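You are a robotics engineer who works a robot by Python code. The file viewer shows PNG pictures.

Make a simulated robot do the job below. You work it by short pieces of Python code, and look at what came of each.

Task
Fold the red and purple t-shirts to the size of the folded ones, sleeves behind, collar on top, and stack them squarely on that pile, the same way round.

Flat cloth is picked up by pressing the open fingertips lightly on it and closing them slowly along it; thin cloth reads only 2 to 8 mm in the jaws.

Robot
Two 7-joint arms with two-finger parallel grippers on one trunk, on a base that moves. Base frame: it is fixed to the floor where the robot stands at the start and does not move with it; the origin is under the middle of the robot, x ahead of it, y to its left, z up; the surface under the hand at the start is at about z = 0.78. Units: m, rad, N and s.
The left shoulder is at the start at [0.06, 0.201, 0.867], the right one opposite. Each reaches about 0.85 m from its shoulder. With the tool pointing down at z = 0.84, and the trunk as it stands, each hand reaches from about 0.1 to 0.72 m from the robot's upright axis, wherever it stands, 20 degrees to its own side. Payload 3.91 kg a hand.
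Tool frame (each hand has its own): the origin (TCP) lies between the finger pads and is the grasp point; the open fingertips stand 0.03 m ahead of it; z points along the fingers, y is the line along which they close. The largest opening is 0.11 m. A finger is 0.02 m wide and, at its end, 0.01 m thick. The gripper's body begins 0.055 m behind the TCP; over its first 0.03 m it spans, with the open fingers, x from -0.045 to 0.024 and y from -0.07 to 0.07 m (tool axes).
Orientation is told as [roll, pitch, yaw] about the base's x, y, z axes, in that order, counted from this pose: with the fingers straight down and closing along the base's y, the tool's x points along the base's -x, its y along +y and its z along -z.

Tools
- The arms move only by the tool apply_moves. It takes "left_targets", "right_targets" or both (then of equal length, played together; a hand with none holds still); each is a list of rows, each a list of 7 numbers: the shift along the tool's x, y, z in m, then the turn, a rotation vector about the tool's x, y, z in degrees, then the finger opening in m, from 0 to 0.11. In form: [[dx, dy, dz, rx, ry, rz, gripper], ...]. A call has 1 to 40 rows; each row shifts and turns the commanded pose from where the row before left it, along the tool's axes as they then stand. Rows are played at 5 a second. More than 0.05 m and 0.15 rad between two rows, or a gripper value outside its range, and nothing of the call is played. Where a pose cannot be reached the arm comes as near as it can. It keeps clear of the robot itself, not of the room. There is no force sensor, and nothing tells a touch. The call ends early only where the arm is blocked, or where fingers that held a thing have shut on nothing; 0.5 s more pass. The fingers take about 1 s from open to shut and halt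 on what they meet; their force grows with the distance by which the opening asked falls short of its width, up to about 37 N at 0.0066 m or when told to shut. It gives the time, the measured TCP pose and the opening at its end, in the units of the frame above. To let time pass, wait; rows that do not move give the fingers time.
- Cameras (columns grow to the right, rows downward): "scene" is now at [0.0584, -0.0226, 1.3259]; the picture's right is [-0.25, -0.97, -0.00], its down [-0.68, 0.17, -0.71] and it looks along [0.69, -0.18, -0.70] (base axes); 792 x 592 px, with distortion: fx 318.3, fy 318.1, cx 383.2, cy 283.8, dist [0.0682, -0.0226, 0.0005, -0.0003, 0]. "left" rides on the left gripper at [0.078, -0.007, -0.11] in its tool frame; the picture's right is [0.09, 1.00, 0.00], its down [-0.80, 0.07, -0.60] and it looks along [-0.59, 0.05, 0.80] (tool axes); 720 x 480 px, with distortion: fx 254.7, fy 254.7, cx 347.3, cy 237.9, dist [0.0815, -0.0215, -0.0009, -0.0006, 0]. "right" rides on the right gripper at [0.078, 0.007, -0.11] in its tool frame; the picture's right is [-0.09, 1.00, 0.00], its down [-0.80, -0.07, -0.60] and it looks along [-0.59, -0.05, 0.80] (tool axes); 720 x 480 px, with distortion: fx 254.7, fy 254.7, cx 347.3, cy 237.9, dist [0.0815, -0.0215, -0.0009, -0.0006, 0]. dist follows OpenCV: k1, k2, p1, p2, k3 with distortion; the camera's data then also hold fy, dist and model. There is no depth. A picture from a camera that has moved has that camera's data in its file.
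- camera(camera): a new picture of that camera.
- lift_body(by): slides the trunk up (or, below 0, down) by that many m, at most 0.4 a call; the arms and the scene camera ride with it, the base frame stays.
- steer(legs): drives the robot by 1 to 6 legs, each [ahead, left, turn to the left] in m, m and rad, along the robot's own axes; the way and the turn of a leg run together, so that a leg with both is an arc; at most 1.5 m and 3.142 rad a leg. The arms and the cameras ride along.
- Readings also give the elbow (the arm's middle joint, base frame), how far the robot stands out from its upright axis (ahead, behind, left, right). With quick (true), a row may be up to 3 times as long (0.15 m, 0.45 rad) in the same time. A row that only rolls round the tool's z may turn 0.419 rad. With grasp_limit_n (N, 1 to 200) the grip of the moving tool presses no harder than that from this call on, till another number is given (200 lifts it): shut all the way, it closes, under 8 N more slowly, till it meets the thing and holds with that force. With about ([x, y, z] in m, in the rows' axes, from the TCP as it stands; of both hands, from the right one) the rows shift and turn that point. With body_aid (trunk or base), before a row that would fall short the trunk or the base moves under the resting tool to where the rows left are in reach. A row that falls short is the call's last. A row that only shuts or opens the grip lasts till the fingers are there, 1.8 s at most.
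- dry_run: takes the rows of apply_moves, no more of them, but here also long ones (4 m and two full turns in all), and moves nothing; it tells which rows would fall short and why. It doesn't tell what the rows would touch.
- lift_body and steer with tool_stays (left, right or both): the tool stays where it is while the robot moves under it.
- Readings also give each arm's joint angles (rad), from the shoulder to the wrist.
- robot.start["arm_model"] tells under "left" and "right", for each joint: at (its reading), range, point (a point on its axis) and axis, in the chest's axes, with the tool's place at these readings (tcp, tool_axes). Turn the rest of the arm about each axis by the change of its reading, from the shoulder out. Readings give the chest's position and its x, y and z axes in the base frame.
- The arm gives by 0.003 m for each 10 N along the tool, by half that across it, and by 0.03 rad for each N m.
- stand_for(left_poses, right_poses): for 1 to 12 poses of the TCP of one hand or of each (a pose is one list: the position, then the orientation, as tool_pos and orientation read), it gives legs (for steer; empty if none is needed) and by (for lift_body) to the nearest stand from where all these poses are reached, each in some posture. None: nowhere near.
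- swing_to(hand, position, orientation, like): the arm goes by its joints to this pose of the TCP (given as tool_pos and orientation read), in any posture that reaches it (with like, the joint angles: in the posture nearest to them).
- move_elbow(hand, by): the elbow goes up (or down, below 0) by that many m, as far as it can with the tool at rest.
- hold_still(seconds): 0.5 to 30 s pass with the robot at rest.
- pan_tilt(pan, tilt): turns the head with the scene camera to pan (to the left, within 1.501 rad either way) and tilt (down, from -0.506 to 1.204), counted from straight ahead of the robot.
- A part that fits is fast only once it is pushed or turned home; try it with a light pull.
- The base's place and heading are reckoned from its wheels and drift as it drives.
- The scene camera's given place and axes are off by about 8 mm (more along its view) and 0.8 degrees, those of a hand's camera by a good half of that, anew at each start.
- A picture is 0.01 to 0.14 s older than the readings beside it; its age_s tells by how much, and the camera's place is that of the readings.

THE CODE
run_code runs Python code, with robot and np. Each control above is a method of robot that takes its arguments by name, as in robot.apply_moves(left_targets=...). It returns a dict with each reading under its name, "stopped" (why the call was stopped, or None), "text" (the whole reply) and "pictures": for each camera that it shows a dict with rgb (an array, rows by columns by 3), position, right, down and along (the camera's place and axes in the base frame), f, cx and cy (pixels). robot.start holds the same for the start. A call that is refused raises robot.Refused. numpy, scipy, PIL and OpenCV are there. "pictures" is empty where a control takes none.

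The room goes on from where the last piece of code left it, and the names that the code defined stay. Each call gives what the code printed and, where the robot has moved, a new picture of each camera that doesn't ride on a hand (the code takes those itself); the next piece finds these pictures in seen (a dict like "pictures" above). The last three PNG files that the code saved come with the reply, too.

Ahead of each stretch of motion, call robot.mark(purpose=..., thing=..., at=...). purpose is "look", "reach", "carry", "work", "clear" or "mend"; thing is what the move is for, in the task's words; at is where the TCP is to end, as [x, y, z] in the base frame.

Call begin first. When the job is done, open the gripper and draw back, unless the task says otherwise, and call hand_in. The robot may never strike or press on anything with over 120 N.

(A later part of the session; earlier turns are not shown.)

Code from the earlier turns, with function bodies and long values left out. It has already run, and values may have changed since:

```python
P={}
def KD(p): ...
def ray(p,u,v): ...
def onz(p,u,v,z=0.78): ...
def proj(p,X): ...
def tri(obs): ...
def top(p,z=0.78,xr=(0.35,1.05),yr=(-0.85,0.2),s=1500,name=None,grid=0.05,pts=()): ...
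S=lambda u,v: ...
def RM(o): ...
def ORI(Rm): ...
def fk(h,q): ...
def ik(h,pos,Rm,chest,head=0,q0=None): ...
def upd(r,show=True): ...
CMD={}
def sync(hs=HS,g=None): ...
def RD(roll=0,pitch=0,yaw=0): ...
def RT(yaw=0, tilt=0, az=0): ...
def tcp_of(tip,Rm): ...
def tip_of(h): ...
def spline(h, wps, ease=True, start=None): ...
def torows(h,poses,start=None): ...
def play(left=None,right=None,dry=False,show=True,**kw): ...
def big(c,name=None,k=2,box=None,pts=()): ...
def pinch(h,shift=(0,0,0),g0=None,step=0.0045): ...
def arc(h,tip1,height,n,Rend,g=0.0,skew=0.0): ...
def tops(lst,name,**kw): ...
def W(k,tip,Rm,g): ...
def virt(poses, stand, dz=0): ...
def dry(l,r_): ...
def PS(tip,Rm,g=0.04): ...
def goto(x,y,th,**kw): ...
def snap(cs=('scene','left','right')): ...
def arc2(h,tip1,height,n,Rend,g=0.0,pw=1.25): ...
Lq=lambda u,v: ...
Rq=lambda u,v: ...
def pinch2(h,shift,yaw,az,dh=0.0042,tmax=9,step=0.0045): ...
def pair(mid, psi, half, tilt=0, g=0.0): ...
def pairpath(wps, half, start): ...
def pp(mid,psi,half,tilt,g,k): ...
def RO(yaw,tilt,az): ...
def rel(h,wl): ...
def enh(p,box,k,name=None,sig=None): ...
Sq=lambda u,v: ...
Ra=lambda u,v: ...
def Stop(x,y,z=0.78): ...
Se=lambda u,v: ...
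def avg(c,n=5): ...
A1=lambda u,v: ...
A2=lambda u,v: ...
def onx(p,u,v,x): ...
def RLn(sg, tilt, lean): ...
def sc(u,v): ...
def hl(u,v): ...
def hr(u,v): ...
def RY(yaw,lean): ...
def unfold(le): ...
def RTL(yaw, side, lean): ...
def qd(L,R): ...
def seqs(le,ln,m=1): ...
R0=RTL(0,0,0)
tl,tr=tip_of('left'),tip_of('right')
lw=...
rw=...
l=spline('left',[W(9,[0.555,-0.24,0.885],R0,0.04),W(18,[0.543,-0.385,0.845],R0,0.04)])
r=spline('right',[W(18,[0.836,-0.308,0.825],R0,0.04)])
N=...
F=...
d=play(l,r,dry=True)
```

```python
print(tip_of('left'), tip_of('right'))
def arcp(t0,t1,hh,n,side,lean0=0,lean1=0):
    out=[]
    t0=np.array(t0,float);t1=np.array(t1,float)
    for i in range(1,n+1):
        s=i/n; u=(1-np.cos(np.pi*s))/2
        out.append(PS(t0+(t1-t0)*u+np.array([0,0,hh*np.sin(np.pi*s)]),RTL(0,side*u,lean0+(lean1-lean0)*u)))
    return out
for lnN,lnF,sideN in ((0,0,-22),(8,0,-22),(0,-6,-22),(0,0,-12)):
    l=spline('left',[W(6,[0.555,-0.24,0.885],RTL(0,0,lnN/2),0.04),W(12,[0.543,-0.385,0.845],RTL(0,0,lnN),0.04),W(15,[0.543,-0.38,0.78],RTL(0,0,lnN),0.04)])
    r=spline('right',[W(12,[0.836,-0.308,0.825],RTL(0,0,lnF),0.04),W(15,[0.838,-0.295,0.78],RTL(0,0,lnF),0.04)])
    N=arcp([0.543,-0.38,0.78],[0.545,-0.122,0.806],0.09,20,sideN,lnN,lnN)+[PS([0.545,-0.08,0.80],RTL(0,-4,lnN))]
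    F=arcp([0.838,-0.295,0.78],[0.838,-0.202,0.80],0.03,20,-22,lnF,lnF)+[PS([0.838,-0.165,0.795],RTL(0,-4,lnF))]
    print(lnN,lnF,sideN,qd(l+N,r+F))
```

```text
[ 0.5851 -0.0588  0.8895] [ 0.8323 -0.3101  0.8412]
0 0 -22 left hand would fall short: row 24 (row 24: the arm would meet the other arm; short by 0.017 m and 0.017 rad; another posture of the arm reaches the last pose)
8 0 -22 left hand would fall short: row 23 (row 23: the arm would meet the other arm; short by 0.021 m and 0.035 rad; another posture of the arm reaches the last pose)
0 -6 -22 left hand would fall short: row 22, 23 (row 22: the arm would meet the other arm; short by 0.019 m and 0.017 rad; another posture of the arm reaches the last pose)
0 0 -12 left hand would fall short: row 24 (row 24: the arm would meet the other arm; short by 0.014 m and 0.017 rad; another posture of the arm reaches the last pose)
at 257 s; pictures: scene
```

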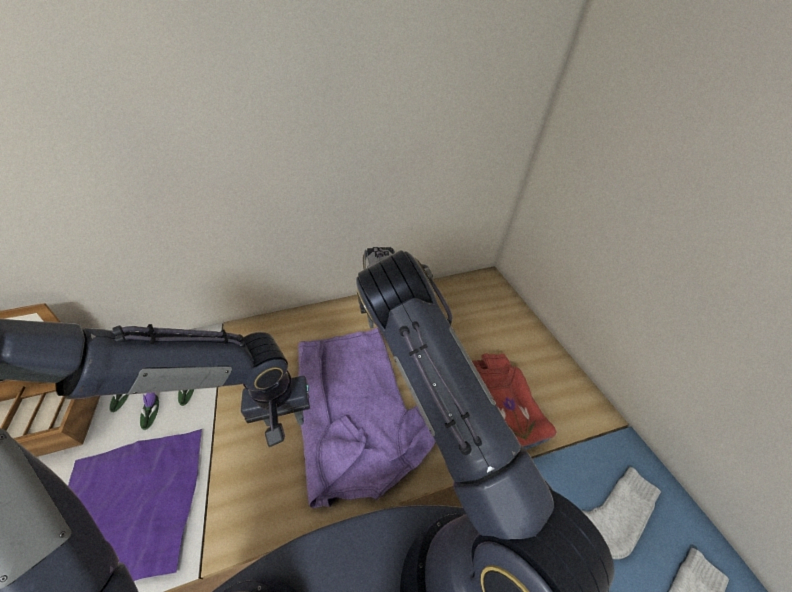

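```python
def arcq(t0,t1,hh,n,side,pt=1.0,ps=1.0):
    out=[]
    t0=np.array(t0,float);t1=np.array(t1,float)
    for i in range(1,n+1):
        s=(i/n)**ps; u=(1-np.cos(np.pi*s))/2
        ut=(1-np.cos(np.pi*(i/n)**pt))/2
        out.append(PS(t0+(t1-t0)*u+np.array([0,0,hh*np.sin(np.pi*s)]),RTL(0,side*ut,0),0.0))
    return out
l0=spline('left',[W(6,[0.555,-0.24,0.885],R0,0.04),W(12,[0.543,-0.385,0.845],R0,0.04),W(15,[0.543,-0.38,0.78],R0,0.04)])
r0=spline('right',[W(12,[0.836,-0.308,0.825],R0,0.04),W(15,[0.838,-0.295,0.78],R0,0.04)])
for hh,ptN,ptF,psF in ((0.09,0.6,2.0,1.0),(0.075,1.0,2.0,1.0),(0.075,0.6,2.0,1.0),(0.075,0.6,2.5,1.3),(0.065,0.5,3,1.4)):
    N=arcq([0.543,-0.38,0.78],[0.545,-0.122,0.806],hh,20,-22,ptN)+[PS([0.545,-0.08,0.80],RTL(0,-4,0))]
    F=arcq([0.838,-0.295,0.78],[0.838,-0.202,0.80],0.03,20,-22,ptF,psF)+[PS([0.838,-0.165,0.795],RTL(0,-4,0))]
    print(hh,ptN,ptF,psF,qd(l0+N,r0+F))
```

```text
0.09 0.6 2.0 1.0 every row is in reach
0.075 1.0 2.0 1.0 every row is in reach
0.075 0.6 2.0 1.0 every row is in reach
0.075 0.6 2.5 1.3 every row is in reach
0.065 0.5 3 1.4 every row is in reach
at 257 s; pictures: scene
```

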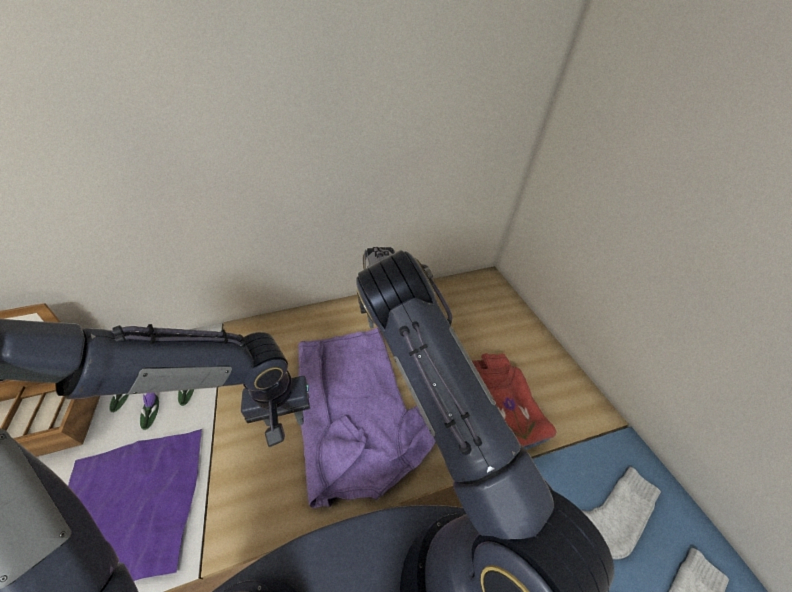

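```python
l=spline('left',[W(9,[0.555,-0.24,0.885],R0,0.04),W(18,[0.543,-0.383,0.84],R0,0.04)])
r=spline('right',[W(18,[0.836,-0.308,0.825],R0,0.04)])
d=play(l,r,dry=True)
if 'short' not in d['text']:
    robot.mark(purpose='reach',thing='purple t-shirt, right cuff and hem corner',at=[0.543,-0.383,0.87])
    play(l,r)
    avg('left',2);avg('right',2)
    big('left','a.png',2); top(P['left'],z=0.786,xr=(0.42,0.72),yr=(-0.52,-0.2),s=3500,name='b.png',grid=0.02)
```

```text
left rows 18 max step 0.0223 turn 0.0
right rows 18 max step 0.0009 turn 0.0
every row is in reach
t 262.4 stopped: None
  left [0.5439, -0.383, 0.8681] [ 0.4 -0.1  0. ] gap 0.0407 q [-0.49  1.49  0.81  1.35 -1.22  1.21  1.66] elb [0.568, -0.094, 1.186]
  right [0.8356, -0.3084, 0.8566] [ 0.   0.  -0.1] gap 0.0399 q [-0.38  1.3  -0.75  1.04  0.44  0.99 -0.13] elb [0.574, -0.273, 1.234]
  base [0.2091, -0.1571, 0.006] chest [0.2145, -0.1576, 1.106]
  err mm {'left': array([ 0.9, -0. , -1.9]), 'right': array([-0.4, -0.4,  1.6])}
at 262 s; pictures: scene, a.png, b.png
```

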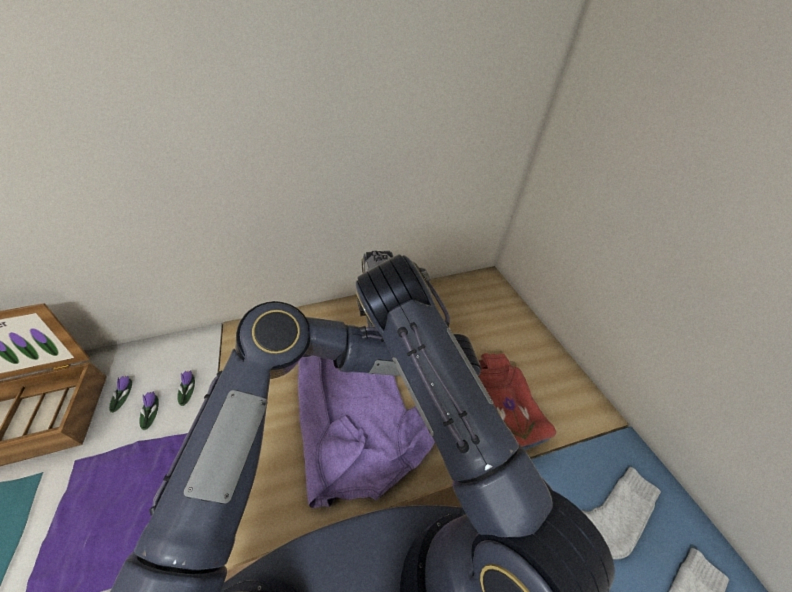

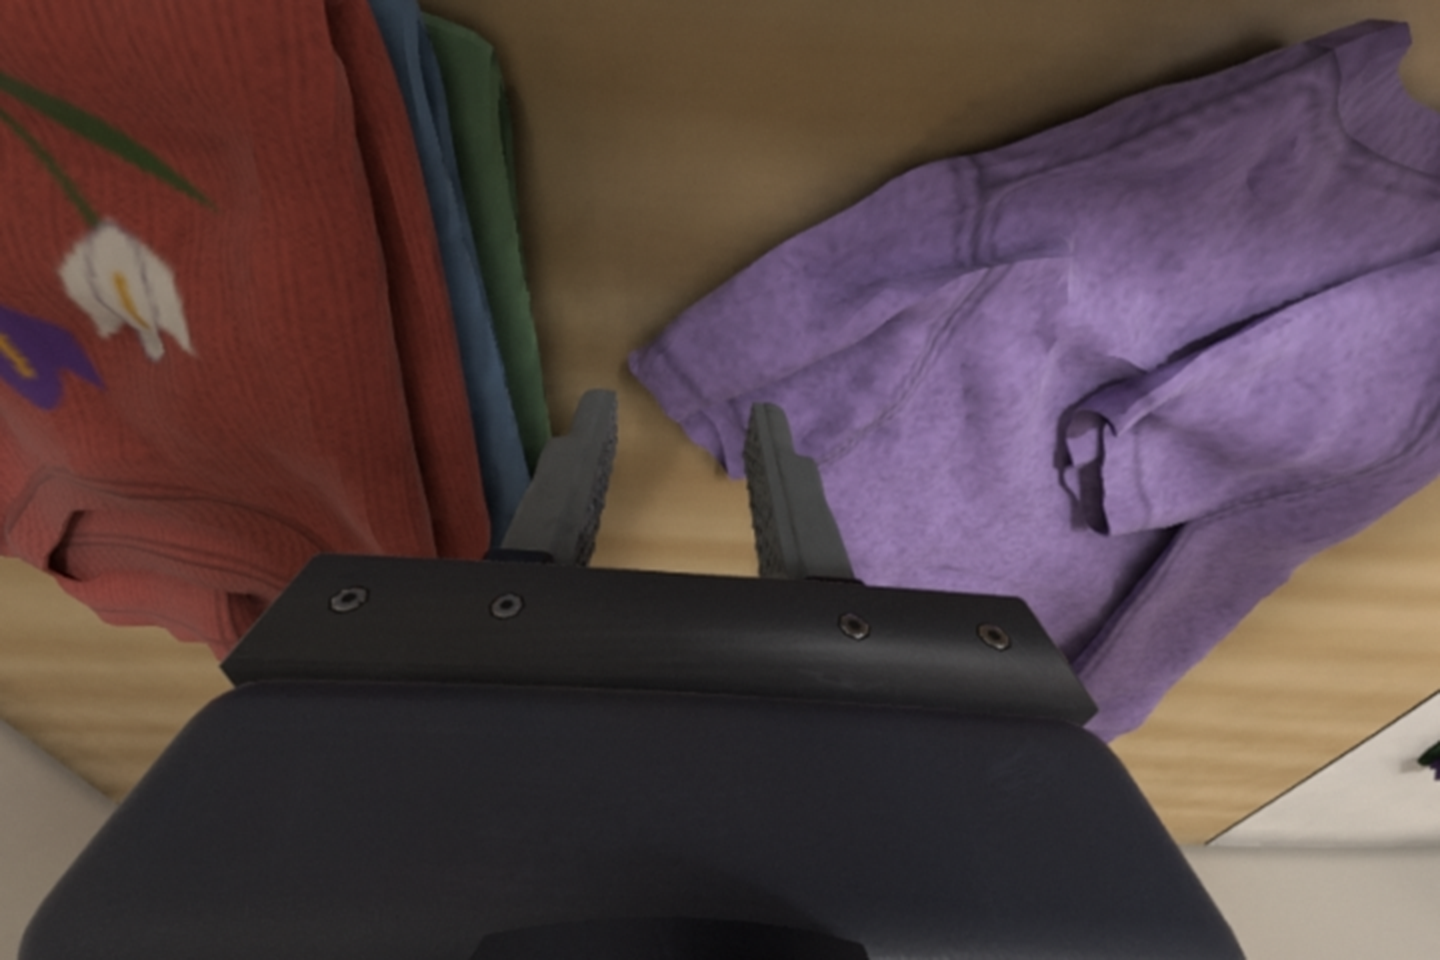

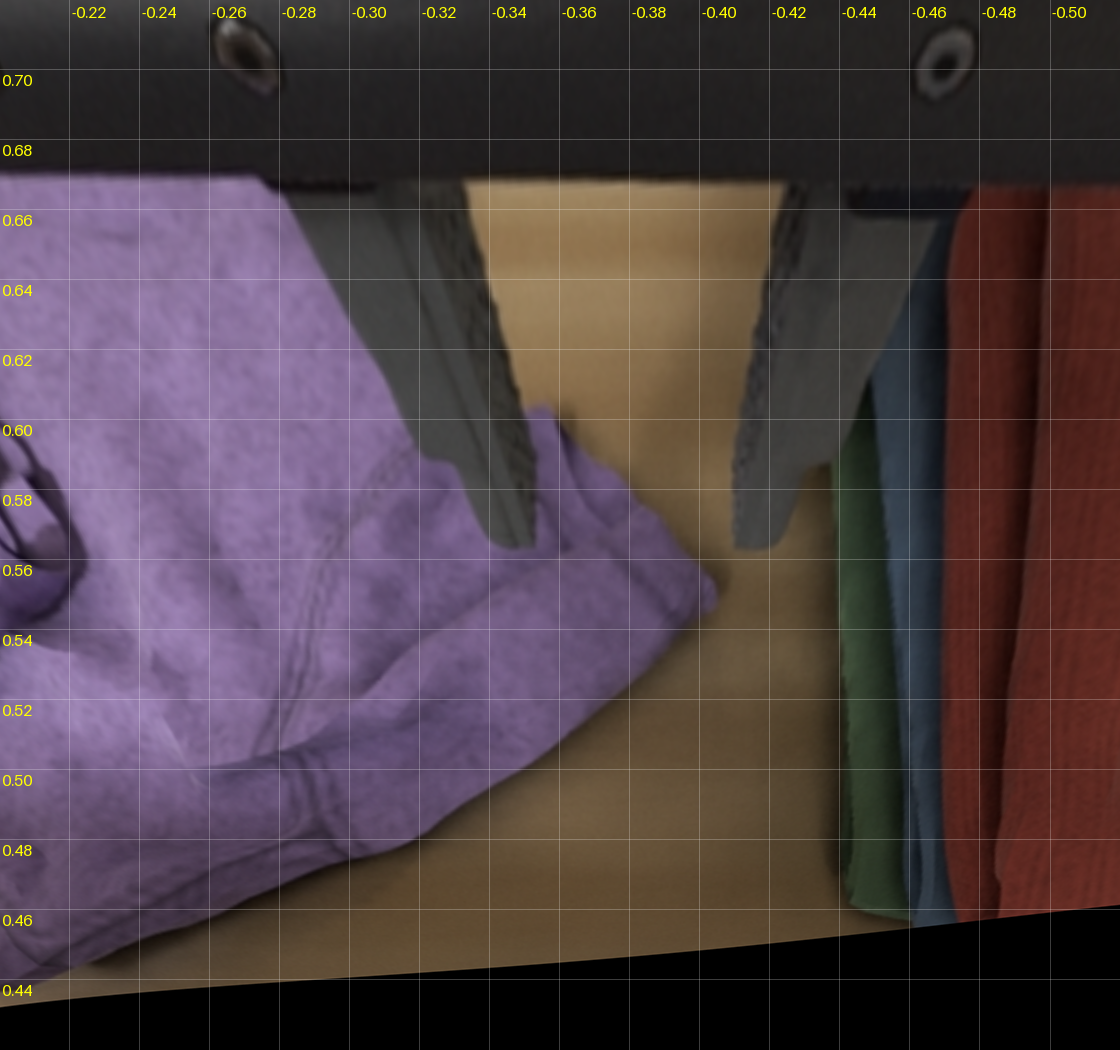

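```python
l=spline('left',[W(4,[0.546,-0.389,0.803],R0,0.04),W(8,[0.546,-0.390,0.7795],R0,0.04)])
r=spline('right',[W(4,[0.838,-0.307,0.797],R0,0.04),W(8,[0.838,-0.306,0.778],R0,0.04)])
d=play(l,r,dry=True)
if 'short' not in d['text']:
    robot.mark(purpose='reach',thing='purple t-shirt, right cuff and hem corner',at=[0.546,-0.39,0.809])
    play(l,r)
    snap(['left','right']); big('left','a.png',3,box=(220,110,480,300)); big('right','b.png',3,box=(220,110,480,300))
```

```text
left rows 8 max step 0.0108 turn 0.0
right rows 8 max step 0.0079 turn 0.0
every row is in reach
t 264.4 stopped: None
  left [0.5467, -0.3902, 0.8128] [ 0.6 -0.1  0.1] gap 0.0407 q [-0.51  1.6   0.74  1.27 -1.26  1.13  1.65] elb [0.566, -0.112, 1.154]
  right [0.8378, -0.3063, 0.8122] [ 0.1 -0.1 -0.1] gap 0.0399 q [-0.34  1.4  -0.74  0.99  0.48  0.94 -0.14] elb [0.586, -0.27, 1.202]
  base [0.2091, -0.1571, 0.006] chest [0.2135, -0.1573, 1.1074]
  err mm {'left': array([ 0.7, -0.2,  3.3]), 'right': array([-0.2, -0.3,  4.2])}
at 264 s; pictures: scene, a.png, b.png
```

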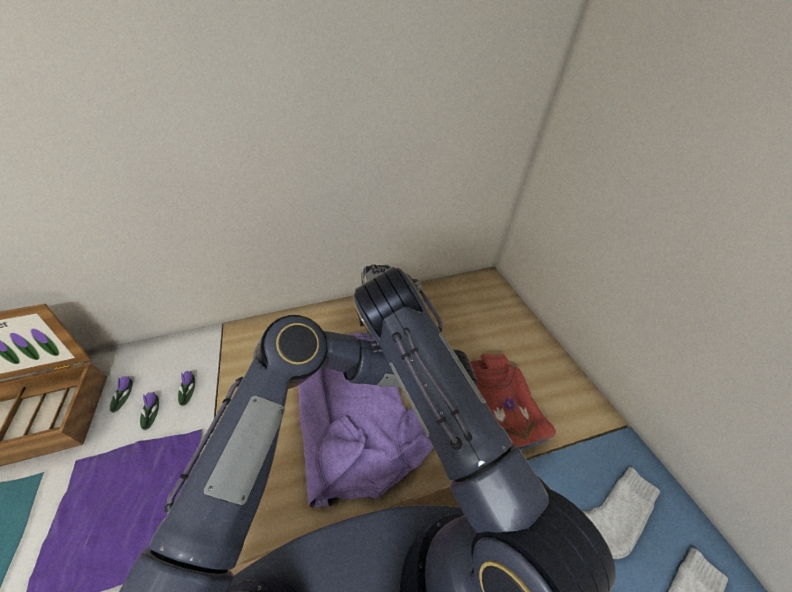

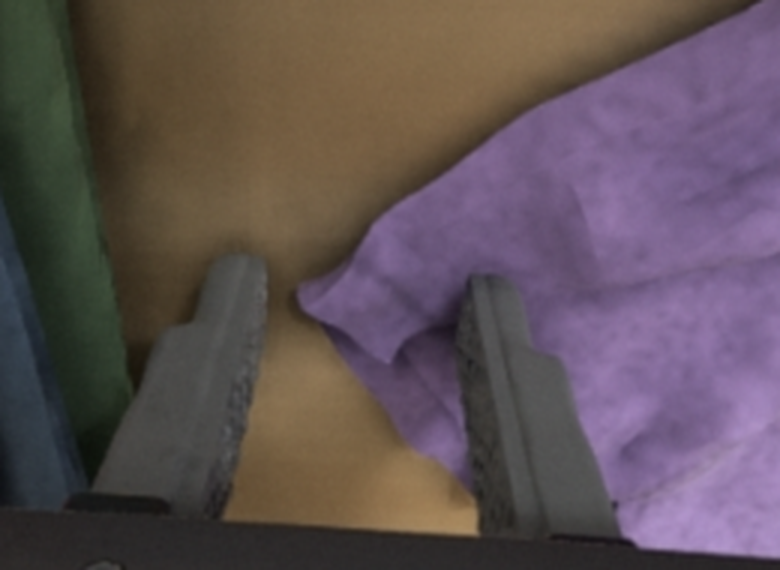

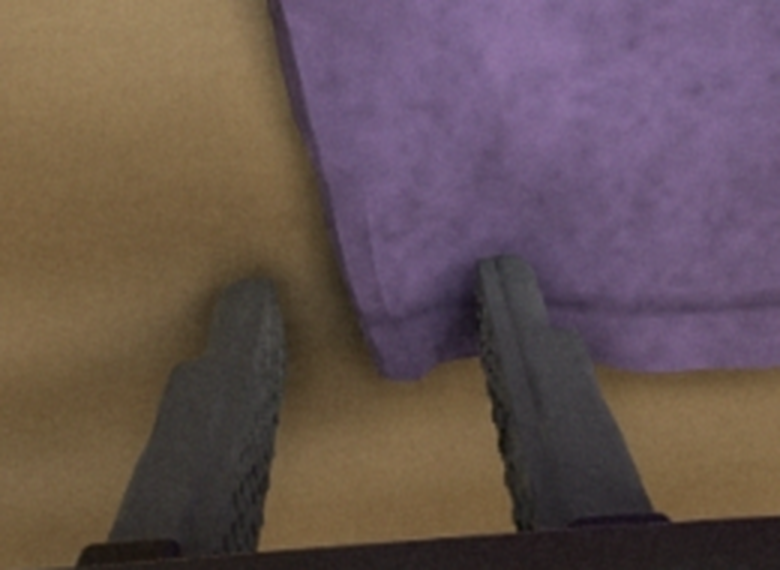

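```python
l=pinch('left',(0,0.012,0)); r=pinch('right',(0,0.012,0))
d=play(l,r,dry=True)
if 'short' not in d['text']:
    robot.mark(purpose='work',thing='purple t-shirt, fold the right side in',at=[0.548,-0.11,0.834])
    play(l,r)
    snap(['left','right']); big('left','a.png',3,box=(220,110,480,300)); big('right','b.png',3,box=(220,110,480,300))
    cl=CMD['left'][0]+CMD['left'][1][:,2]*0.03; cr=CMD['right'][0]+CMD['right'][1][:,2]*0.03
    l=arcq(cl,[0.548,-0.126,0.808],0.08,24,-22,0.7); r=arcq(cr,[0.838,-0.200,0.80],0.031,24,-22,2.3,1.1)
    d=play(l,r,dry=True)
```

```text
left rows 9 max step 0.0024 turn 0.0
right rows 9 max step 0.0024 turn 0.0
every row is in reach
t 266.3 stopped: None
  left [0.5464, -0.3798, 0.8132] [-0.2  0.1  0.3] gap 0.0042 q [-0.48  1.58  0.73  1.33 -1.26  1.1   1.67] elb [0.571, -0.101, 1.159]
  right [0.8377, -0.295, 0.8123] [-0.3 -0.4 -0.2] gap 0.003 q [-0.37  1.4  -0.74  0.99  0.48  0.94 -0.11] elb [0.583, -0.263, 1.201]
  base [0.2092, -0.1572, 0.006] chest [0.2136, -0.1575, 1.1071]
  err mm {'left': array([ 0.4, -1.8,  3.7]), 'right': array([-0.3, -1. ,  4.3])}
left rows 24 max step 0.0172 turn 0.025
right rows 24 max step 0.007 turn 0.041
every row is in reach
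at 266 s; pictures: scene, a.png, b.png
```

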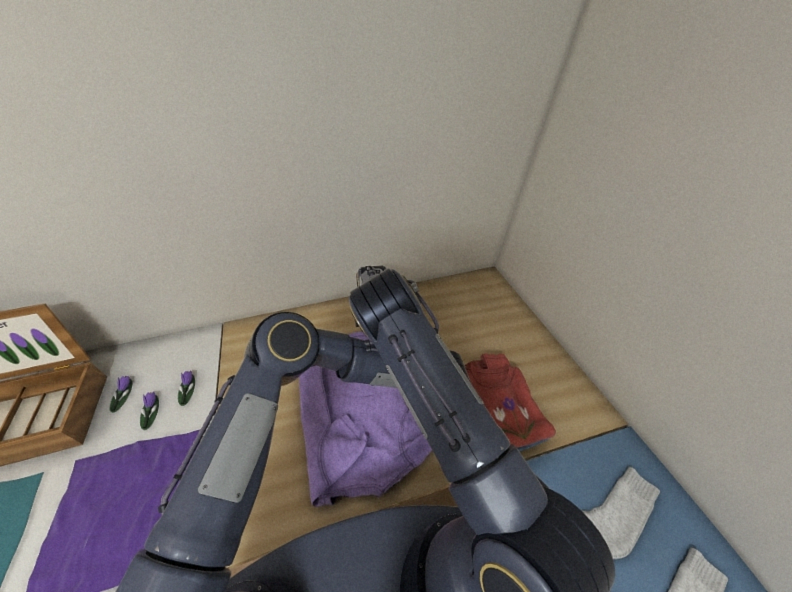

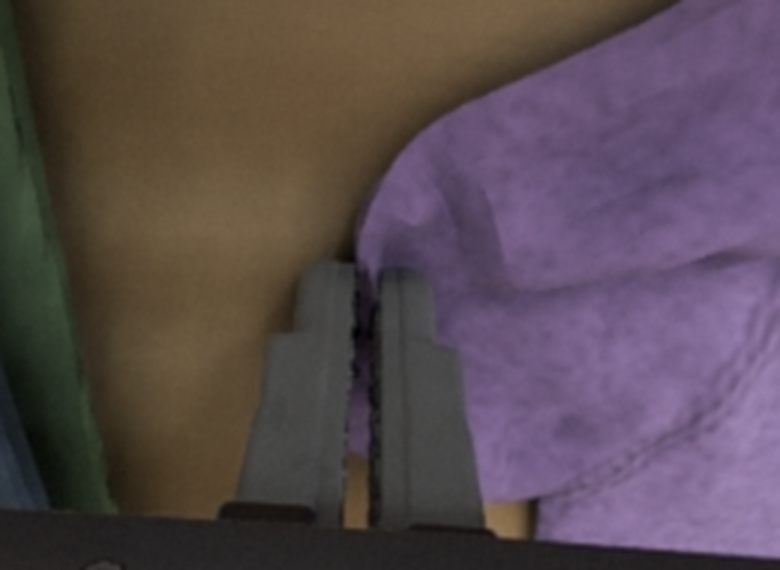

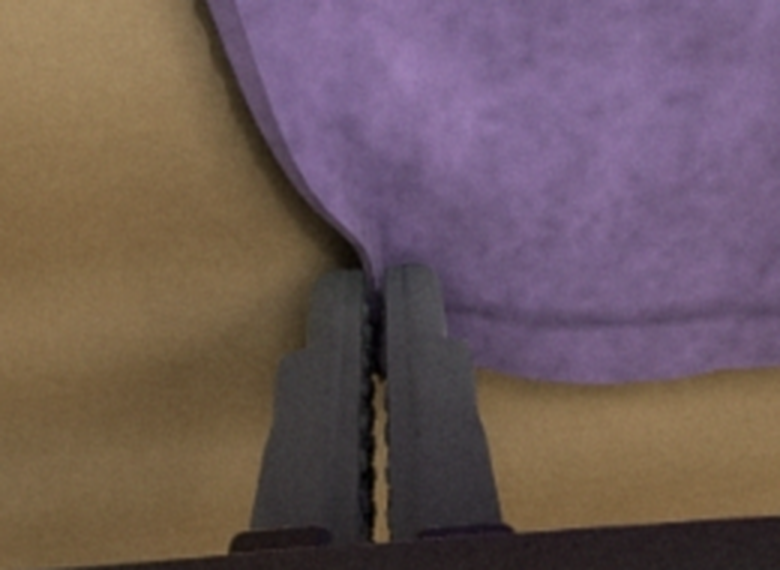

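```python
play(l,r)
avg('scene',3);avg('left',2);avg('right',2)
tops([(P['left'],0.795),(P['right'],0.79)],'a.png',xr=(0.42,0.92),yr=(-0.36,0.04),s=2000,grid=0.02)
top(P['scene'],z=0.79,xr=(0.40,0.92),yr=(-0.40,0.04),s=2400,name='b.png',grid=0.02); big('left','c.png',2)
```

```text
t 272.2 stopped: None
  left [0.5483, -0.1145, 0.8349] [-21.7  -0.1   0. ] gap 0.0034 q [ 0.46  1.13  0.73  2.19 -1.65  0.62  1.57] elb [0.544, 0.222, 1.196]
  right [0.8373, -0.1894, 0.8296] [-22.1   0.   -0.1] gap 0.0027 q [-0.58  1.66 -0.92  0.62  0.29  1.28  0.34] elb [0.553, -0.172, 1.142]
  base [0.2091, -0.1571, 0.006] chest [0.2143, -0.1559, 1.1072]
  err mm {'left': array([ 0.3,  0.3, -0.9]), 'right': array([-0.7, -0.6,  1.8])}
at 272 s; pictures: scene, a.png, b.png, c.png
```

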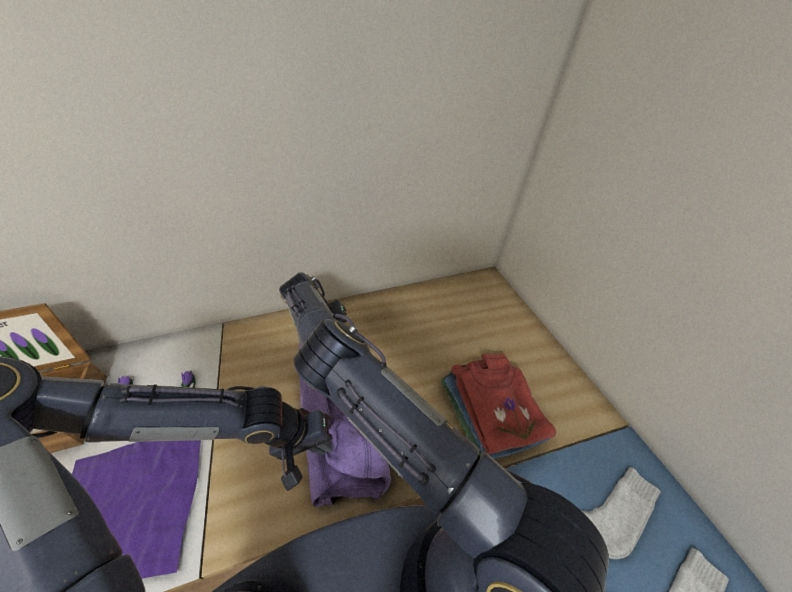

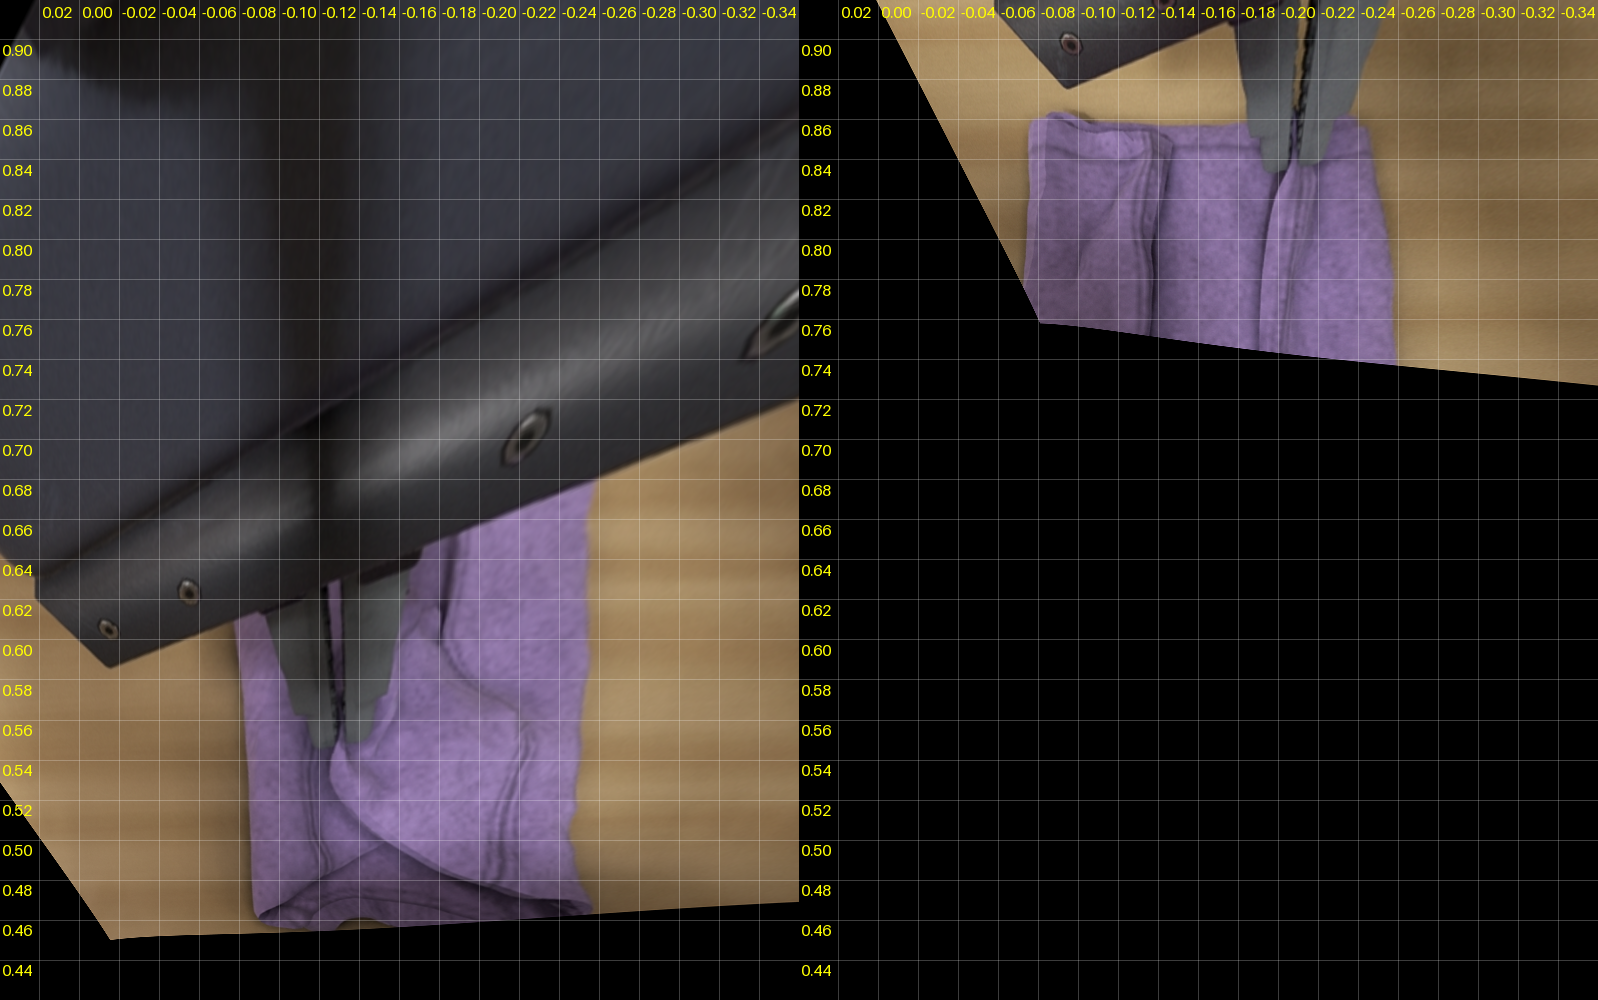

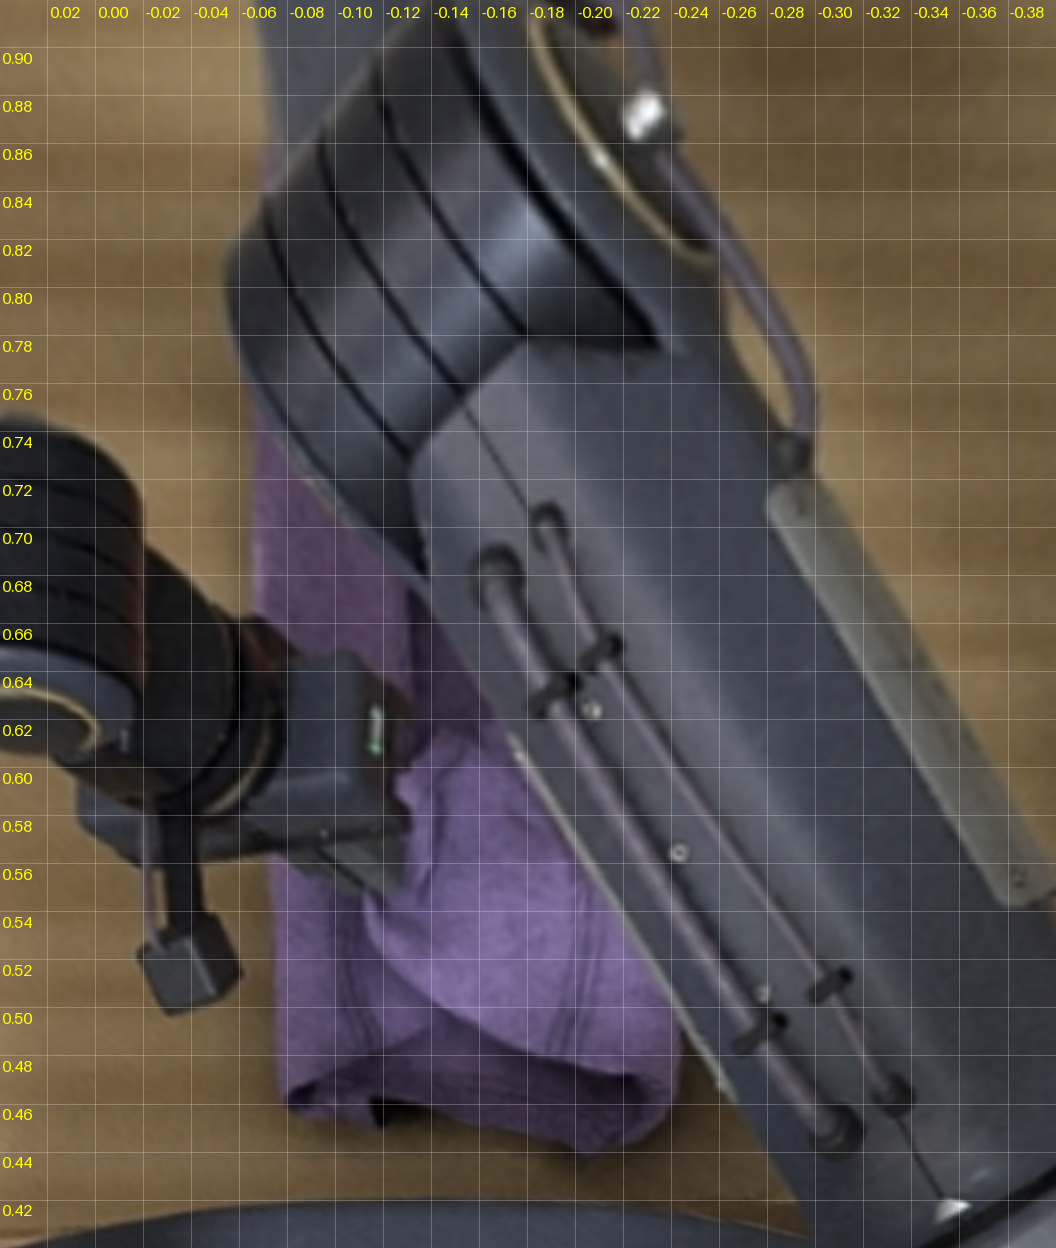

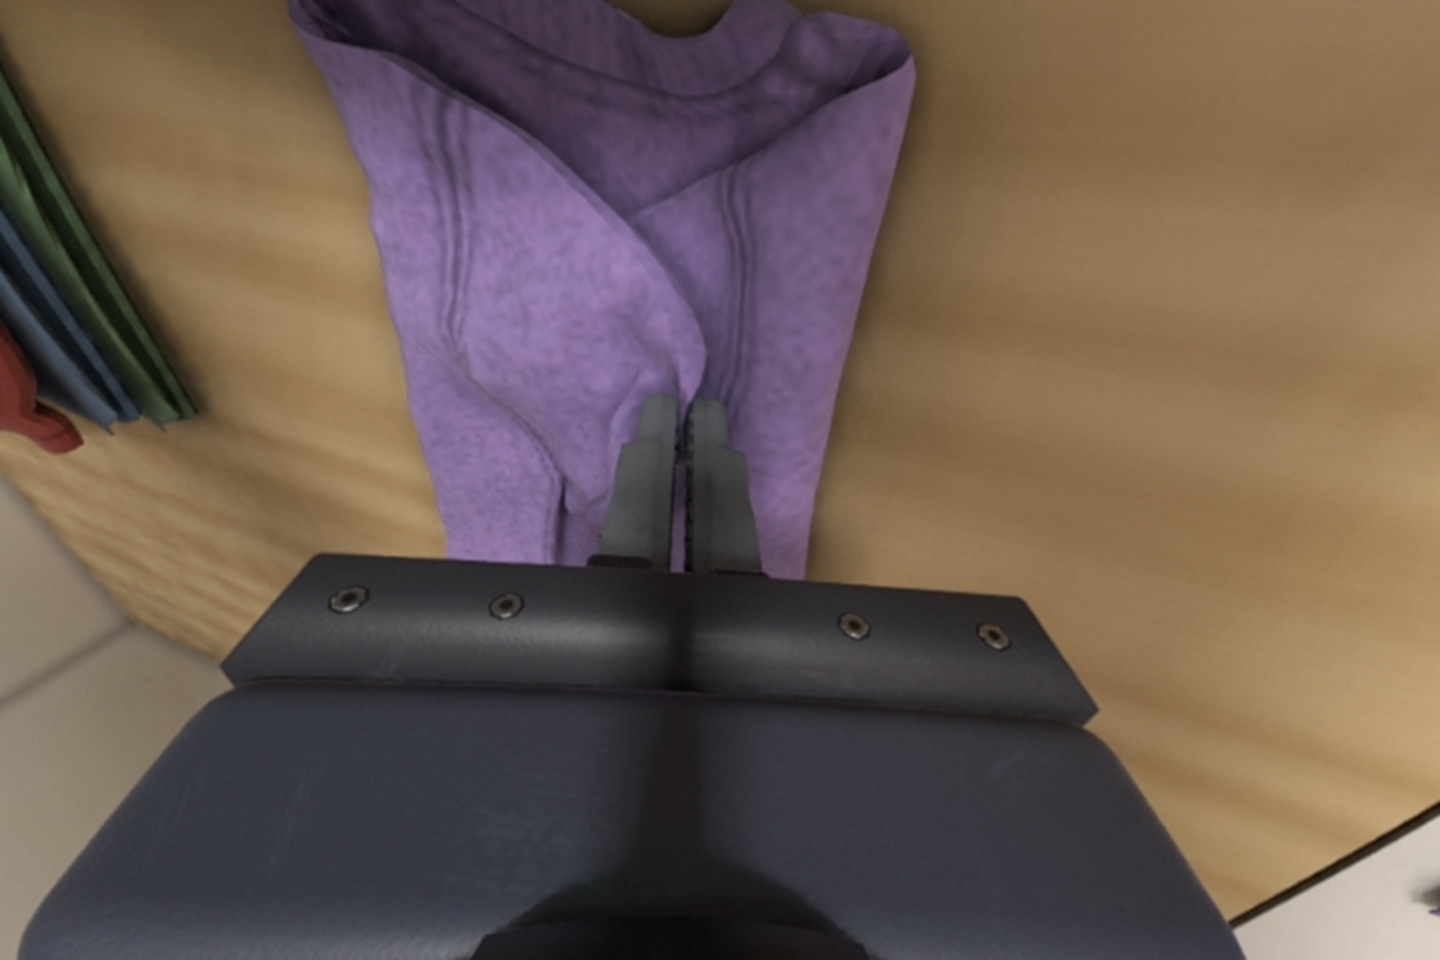

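```python
tl,tr=tip_of('left'),tip_of('right')
def mk(le):
    lw=[W(3,tl+[0,0.003,0.0],RTL(0,-17,0),0.026),W(8,tl+[0,0.034,-0.002],RTL(0,-4,0),0.028),W(11,tl+[0,0.044,0.012],RTL(0,0,0),0.03),W(16,[0.535,-0.05,0.875],RY(-25,0),0.04),W(24,[0.50,-0.07,0.885],RY(-72,le/2),0.05),W(32,[0.472,-0.105,0.85],RY(-90,le),0.05)]
    rw=[W(3,tr+[0,0.003,-0.003],RTL(0,-17,0),0.024),W(8,tr+[0,0.036,-0.008],RTL(0,-4,0),0.026),W(11,tr+[0,0.046,0.007],RTL(0,0,0),0.03),W(16,[0.79,-0.19,0.87],RY(15,0),0.04),W(24,[0.62,-0.255,0.895],RY(62,le/2),0.05),W(32,[0.468,-0.228,0.85],RY(90,le),0.05)]
    return spline('left',lw),spline('right',rw)
for le in (0,-6,-12):
    l,r=mk(le)
    Lx=[PS([0.47,-0.105,0.781],RY(-90,le)),PS([0.50,-0.105,0.86],RY(-90,le)),PS([0.65,-0.105,0.93],RY(-90,-8)),PS([0.81,-0.10,0.812],RY(-90,-12)),PS([0.85,-0.10,0.81],RY(-90,0))]
    Rx=[PS([0.466,-0.228,0.781],RY(90,le)),PS([0.50,-0.228,0.86],RY(90,le)),PS([0.65,-0.228,0.93],RY(90,-8)),PS([0.81,-0.223,0.812],RY(90,-12)),PS([0.85,-0.223,0.81],RY(90,0))]
    print(le,qd(l+Lx,r+Rx))
```

```text
0 every row is in reach
-6 every row is in reach
-12 every row is in reach
at 272 s; pictures: scene
```

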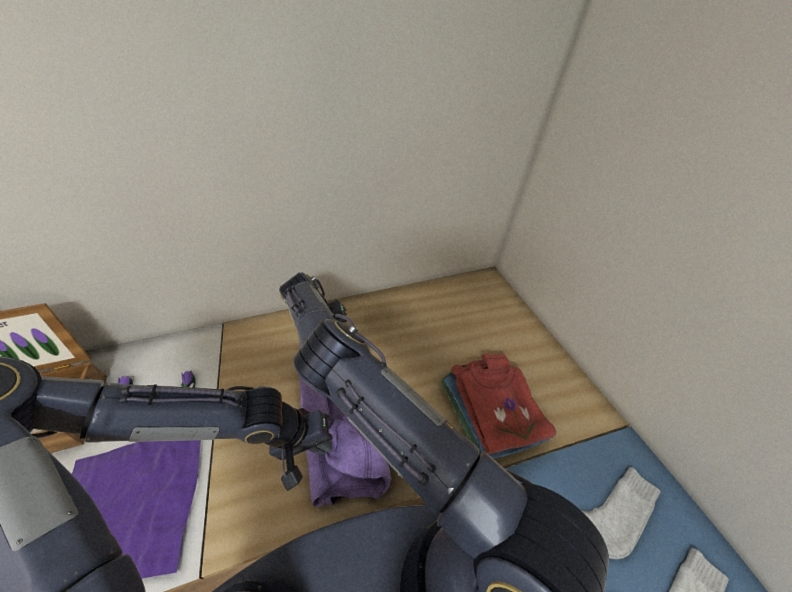

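```python
l,r=mk(-2)
d=play(l,r,dry=True)
if 'short' not in d['text']:
    robot.mark(purpose='reach',thing='purple t-shirt, shoulder corners',at=[0.472,-0.105,0.88])
    play(l,r)
    avg('scene',3);avg('left',2);avg('right',2)
    tops([(P['left'],0.79),(P['right'],0.79)],'a.png',xr=(0.40,0.90),yr=(-0.32,0.0),s=2400,grid=0.02)
    big('left','b.png',2); big('right','c.png',2)
```

```text
left rows 32 max step 0.0171 turn 0.103
right rows 32 max step 0.026 turn 0.103
every row is in reach
t 279.3 stopped: None
  left [0.4729, -0.1051, 0.8789] [ -1.8   0.  -89.9] gap 0.0505 q [ 0.2   1.09  0.87  2.33 -1.47  1.07  0.31] elb [0.564, 0.155, 1.233]
  right [0.468, -0.2281, 0.8822] [ 1.9  0.1 89.9] gap 0.0509 q [-0.9   0.8  -0.42  2.39  0.08  0.22 -1.07] elb [0.423, -0.261, 1.394]
  base [0.2091, -0.1571, 0.006] chest [0.2133, -0.1564, 1.1068]
  err mm {'left': array([-0.1, -0.1, -1.1]), 'right': array([-1. , -0.1,  2.2])}
at 279 s; pictures: scene, a.png, b.png, c.png
```

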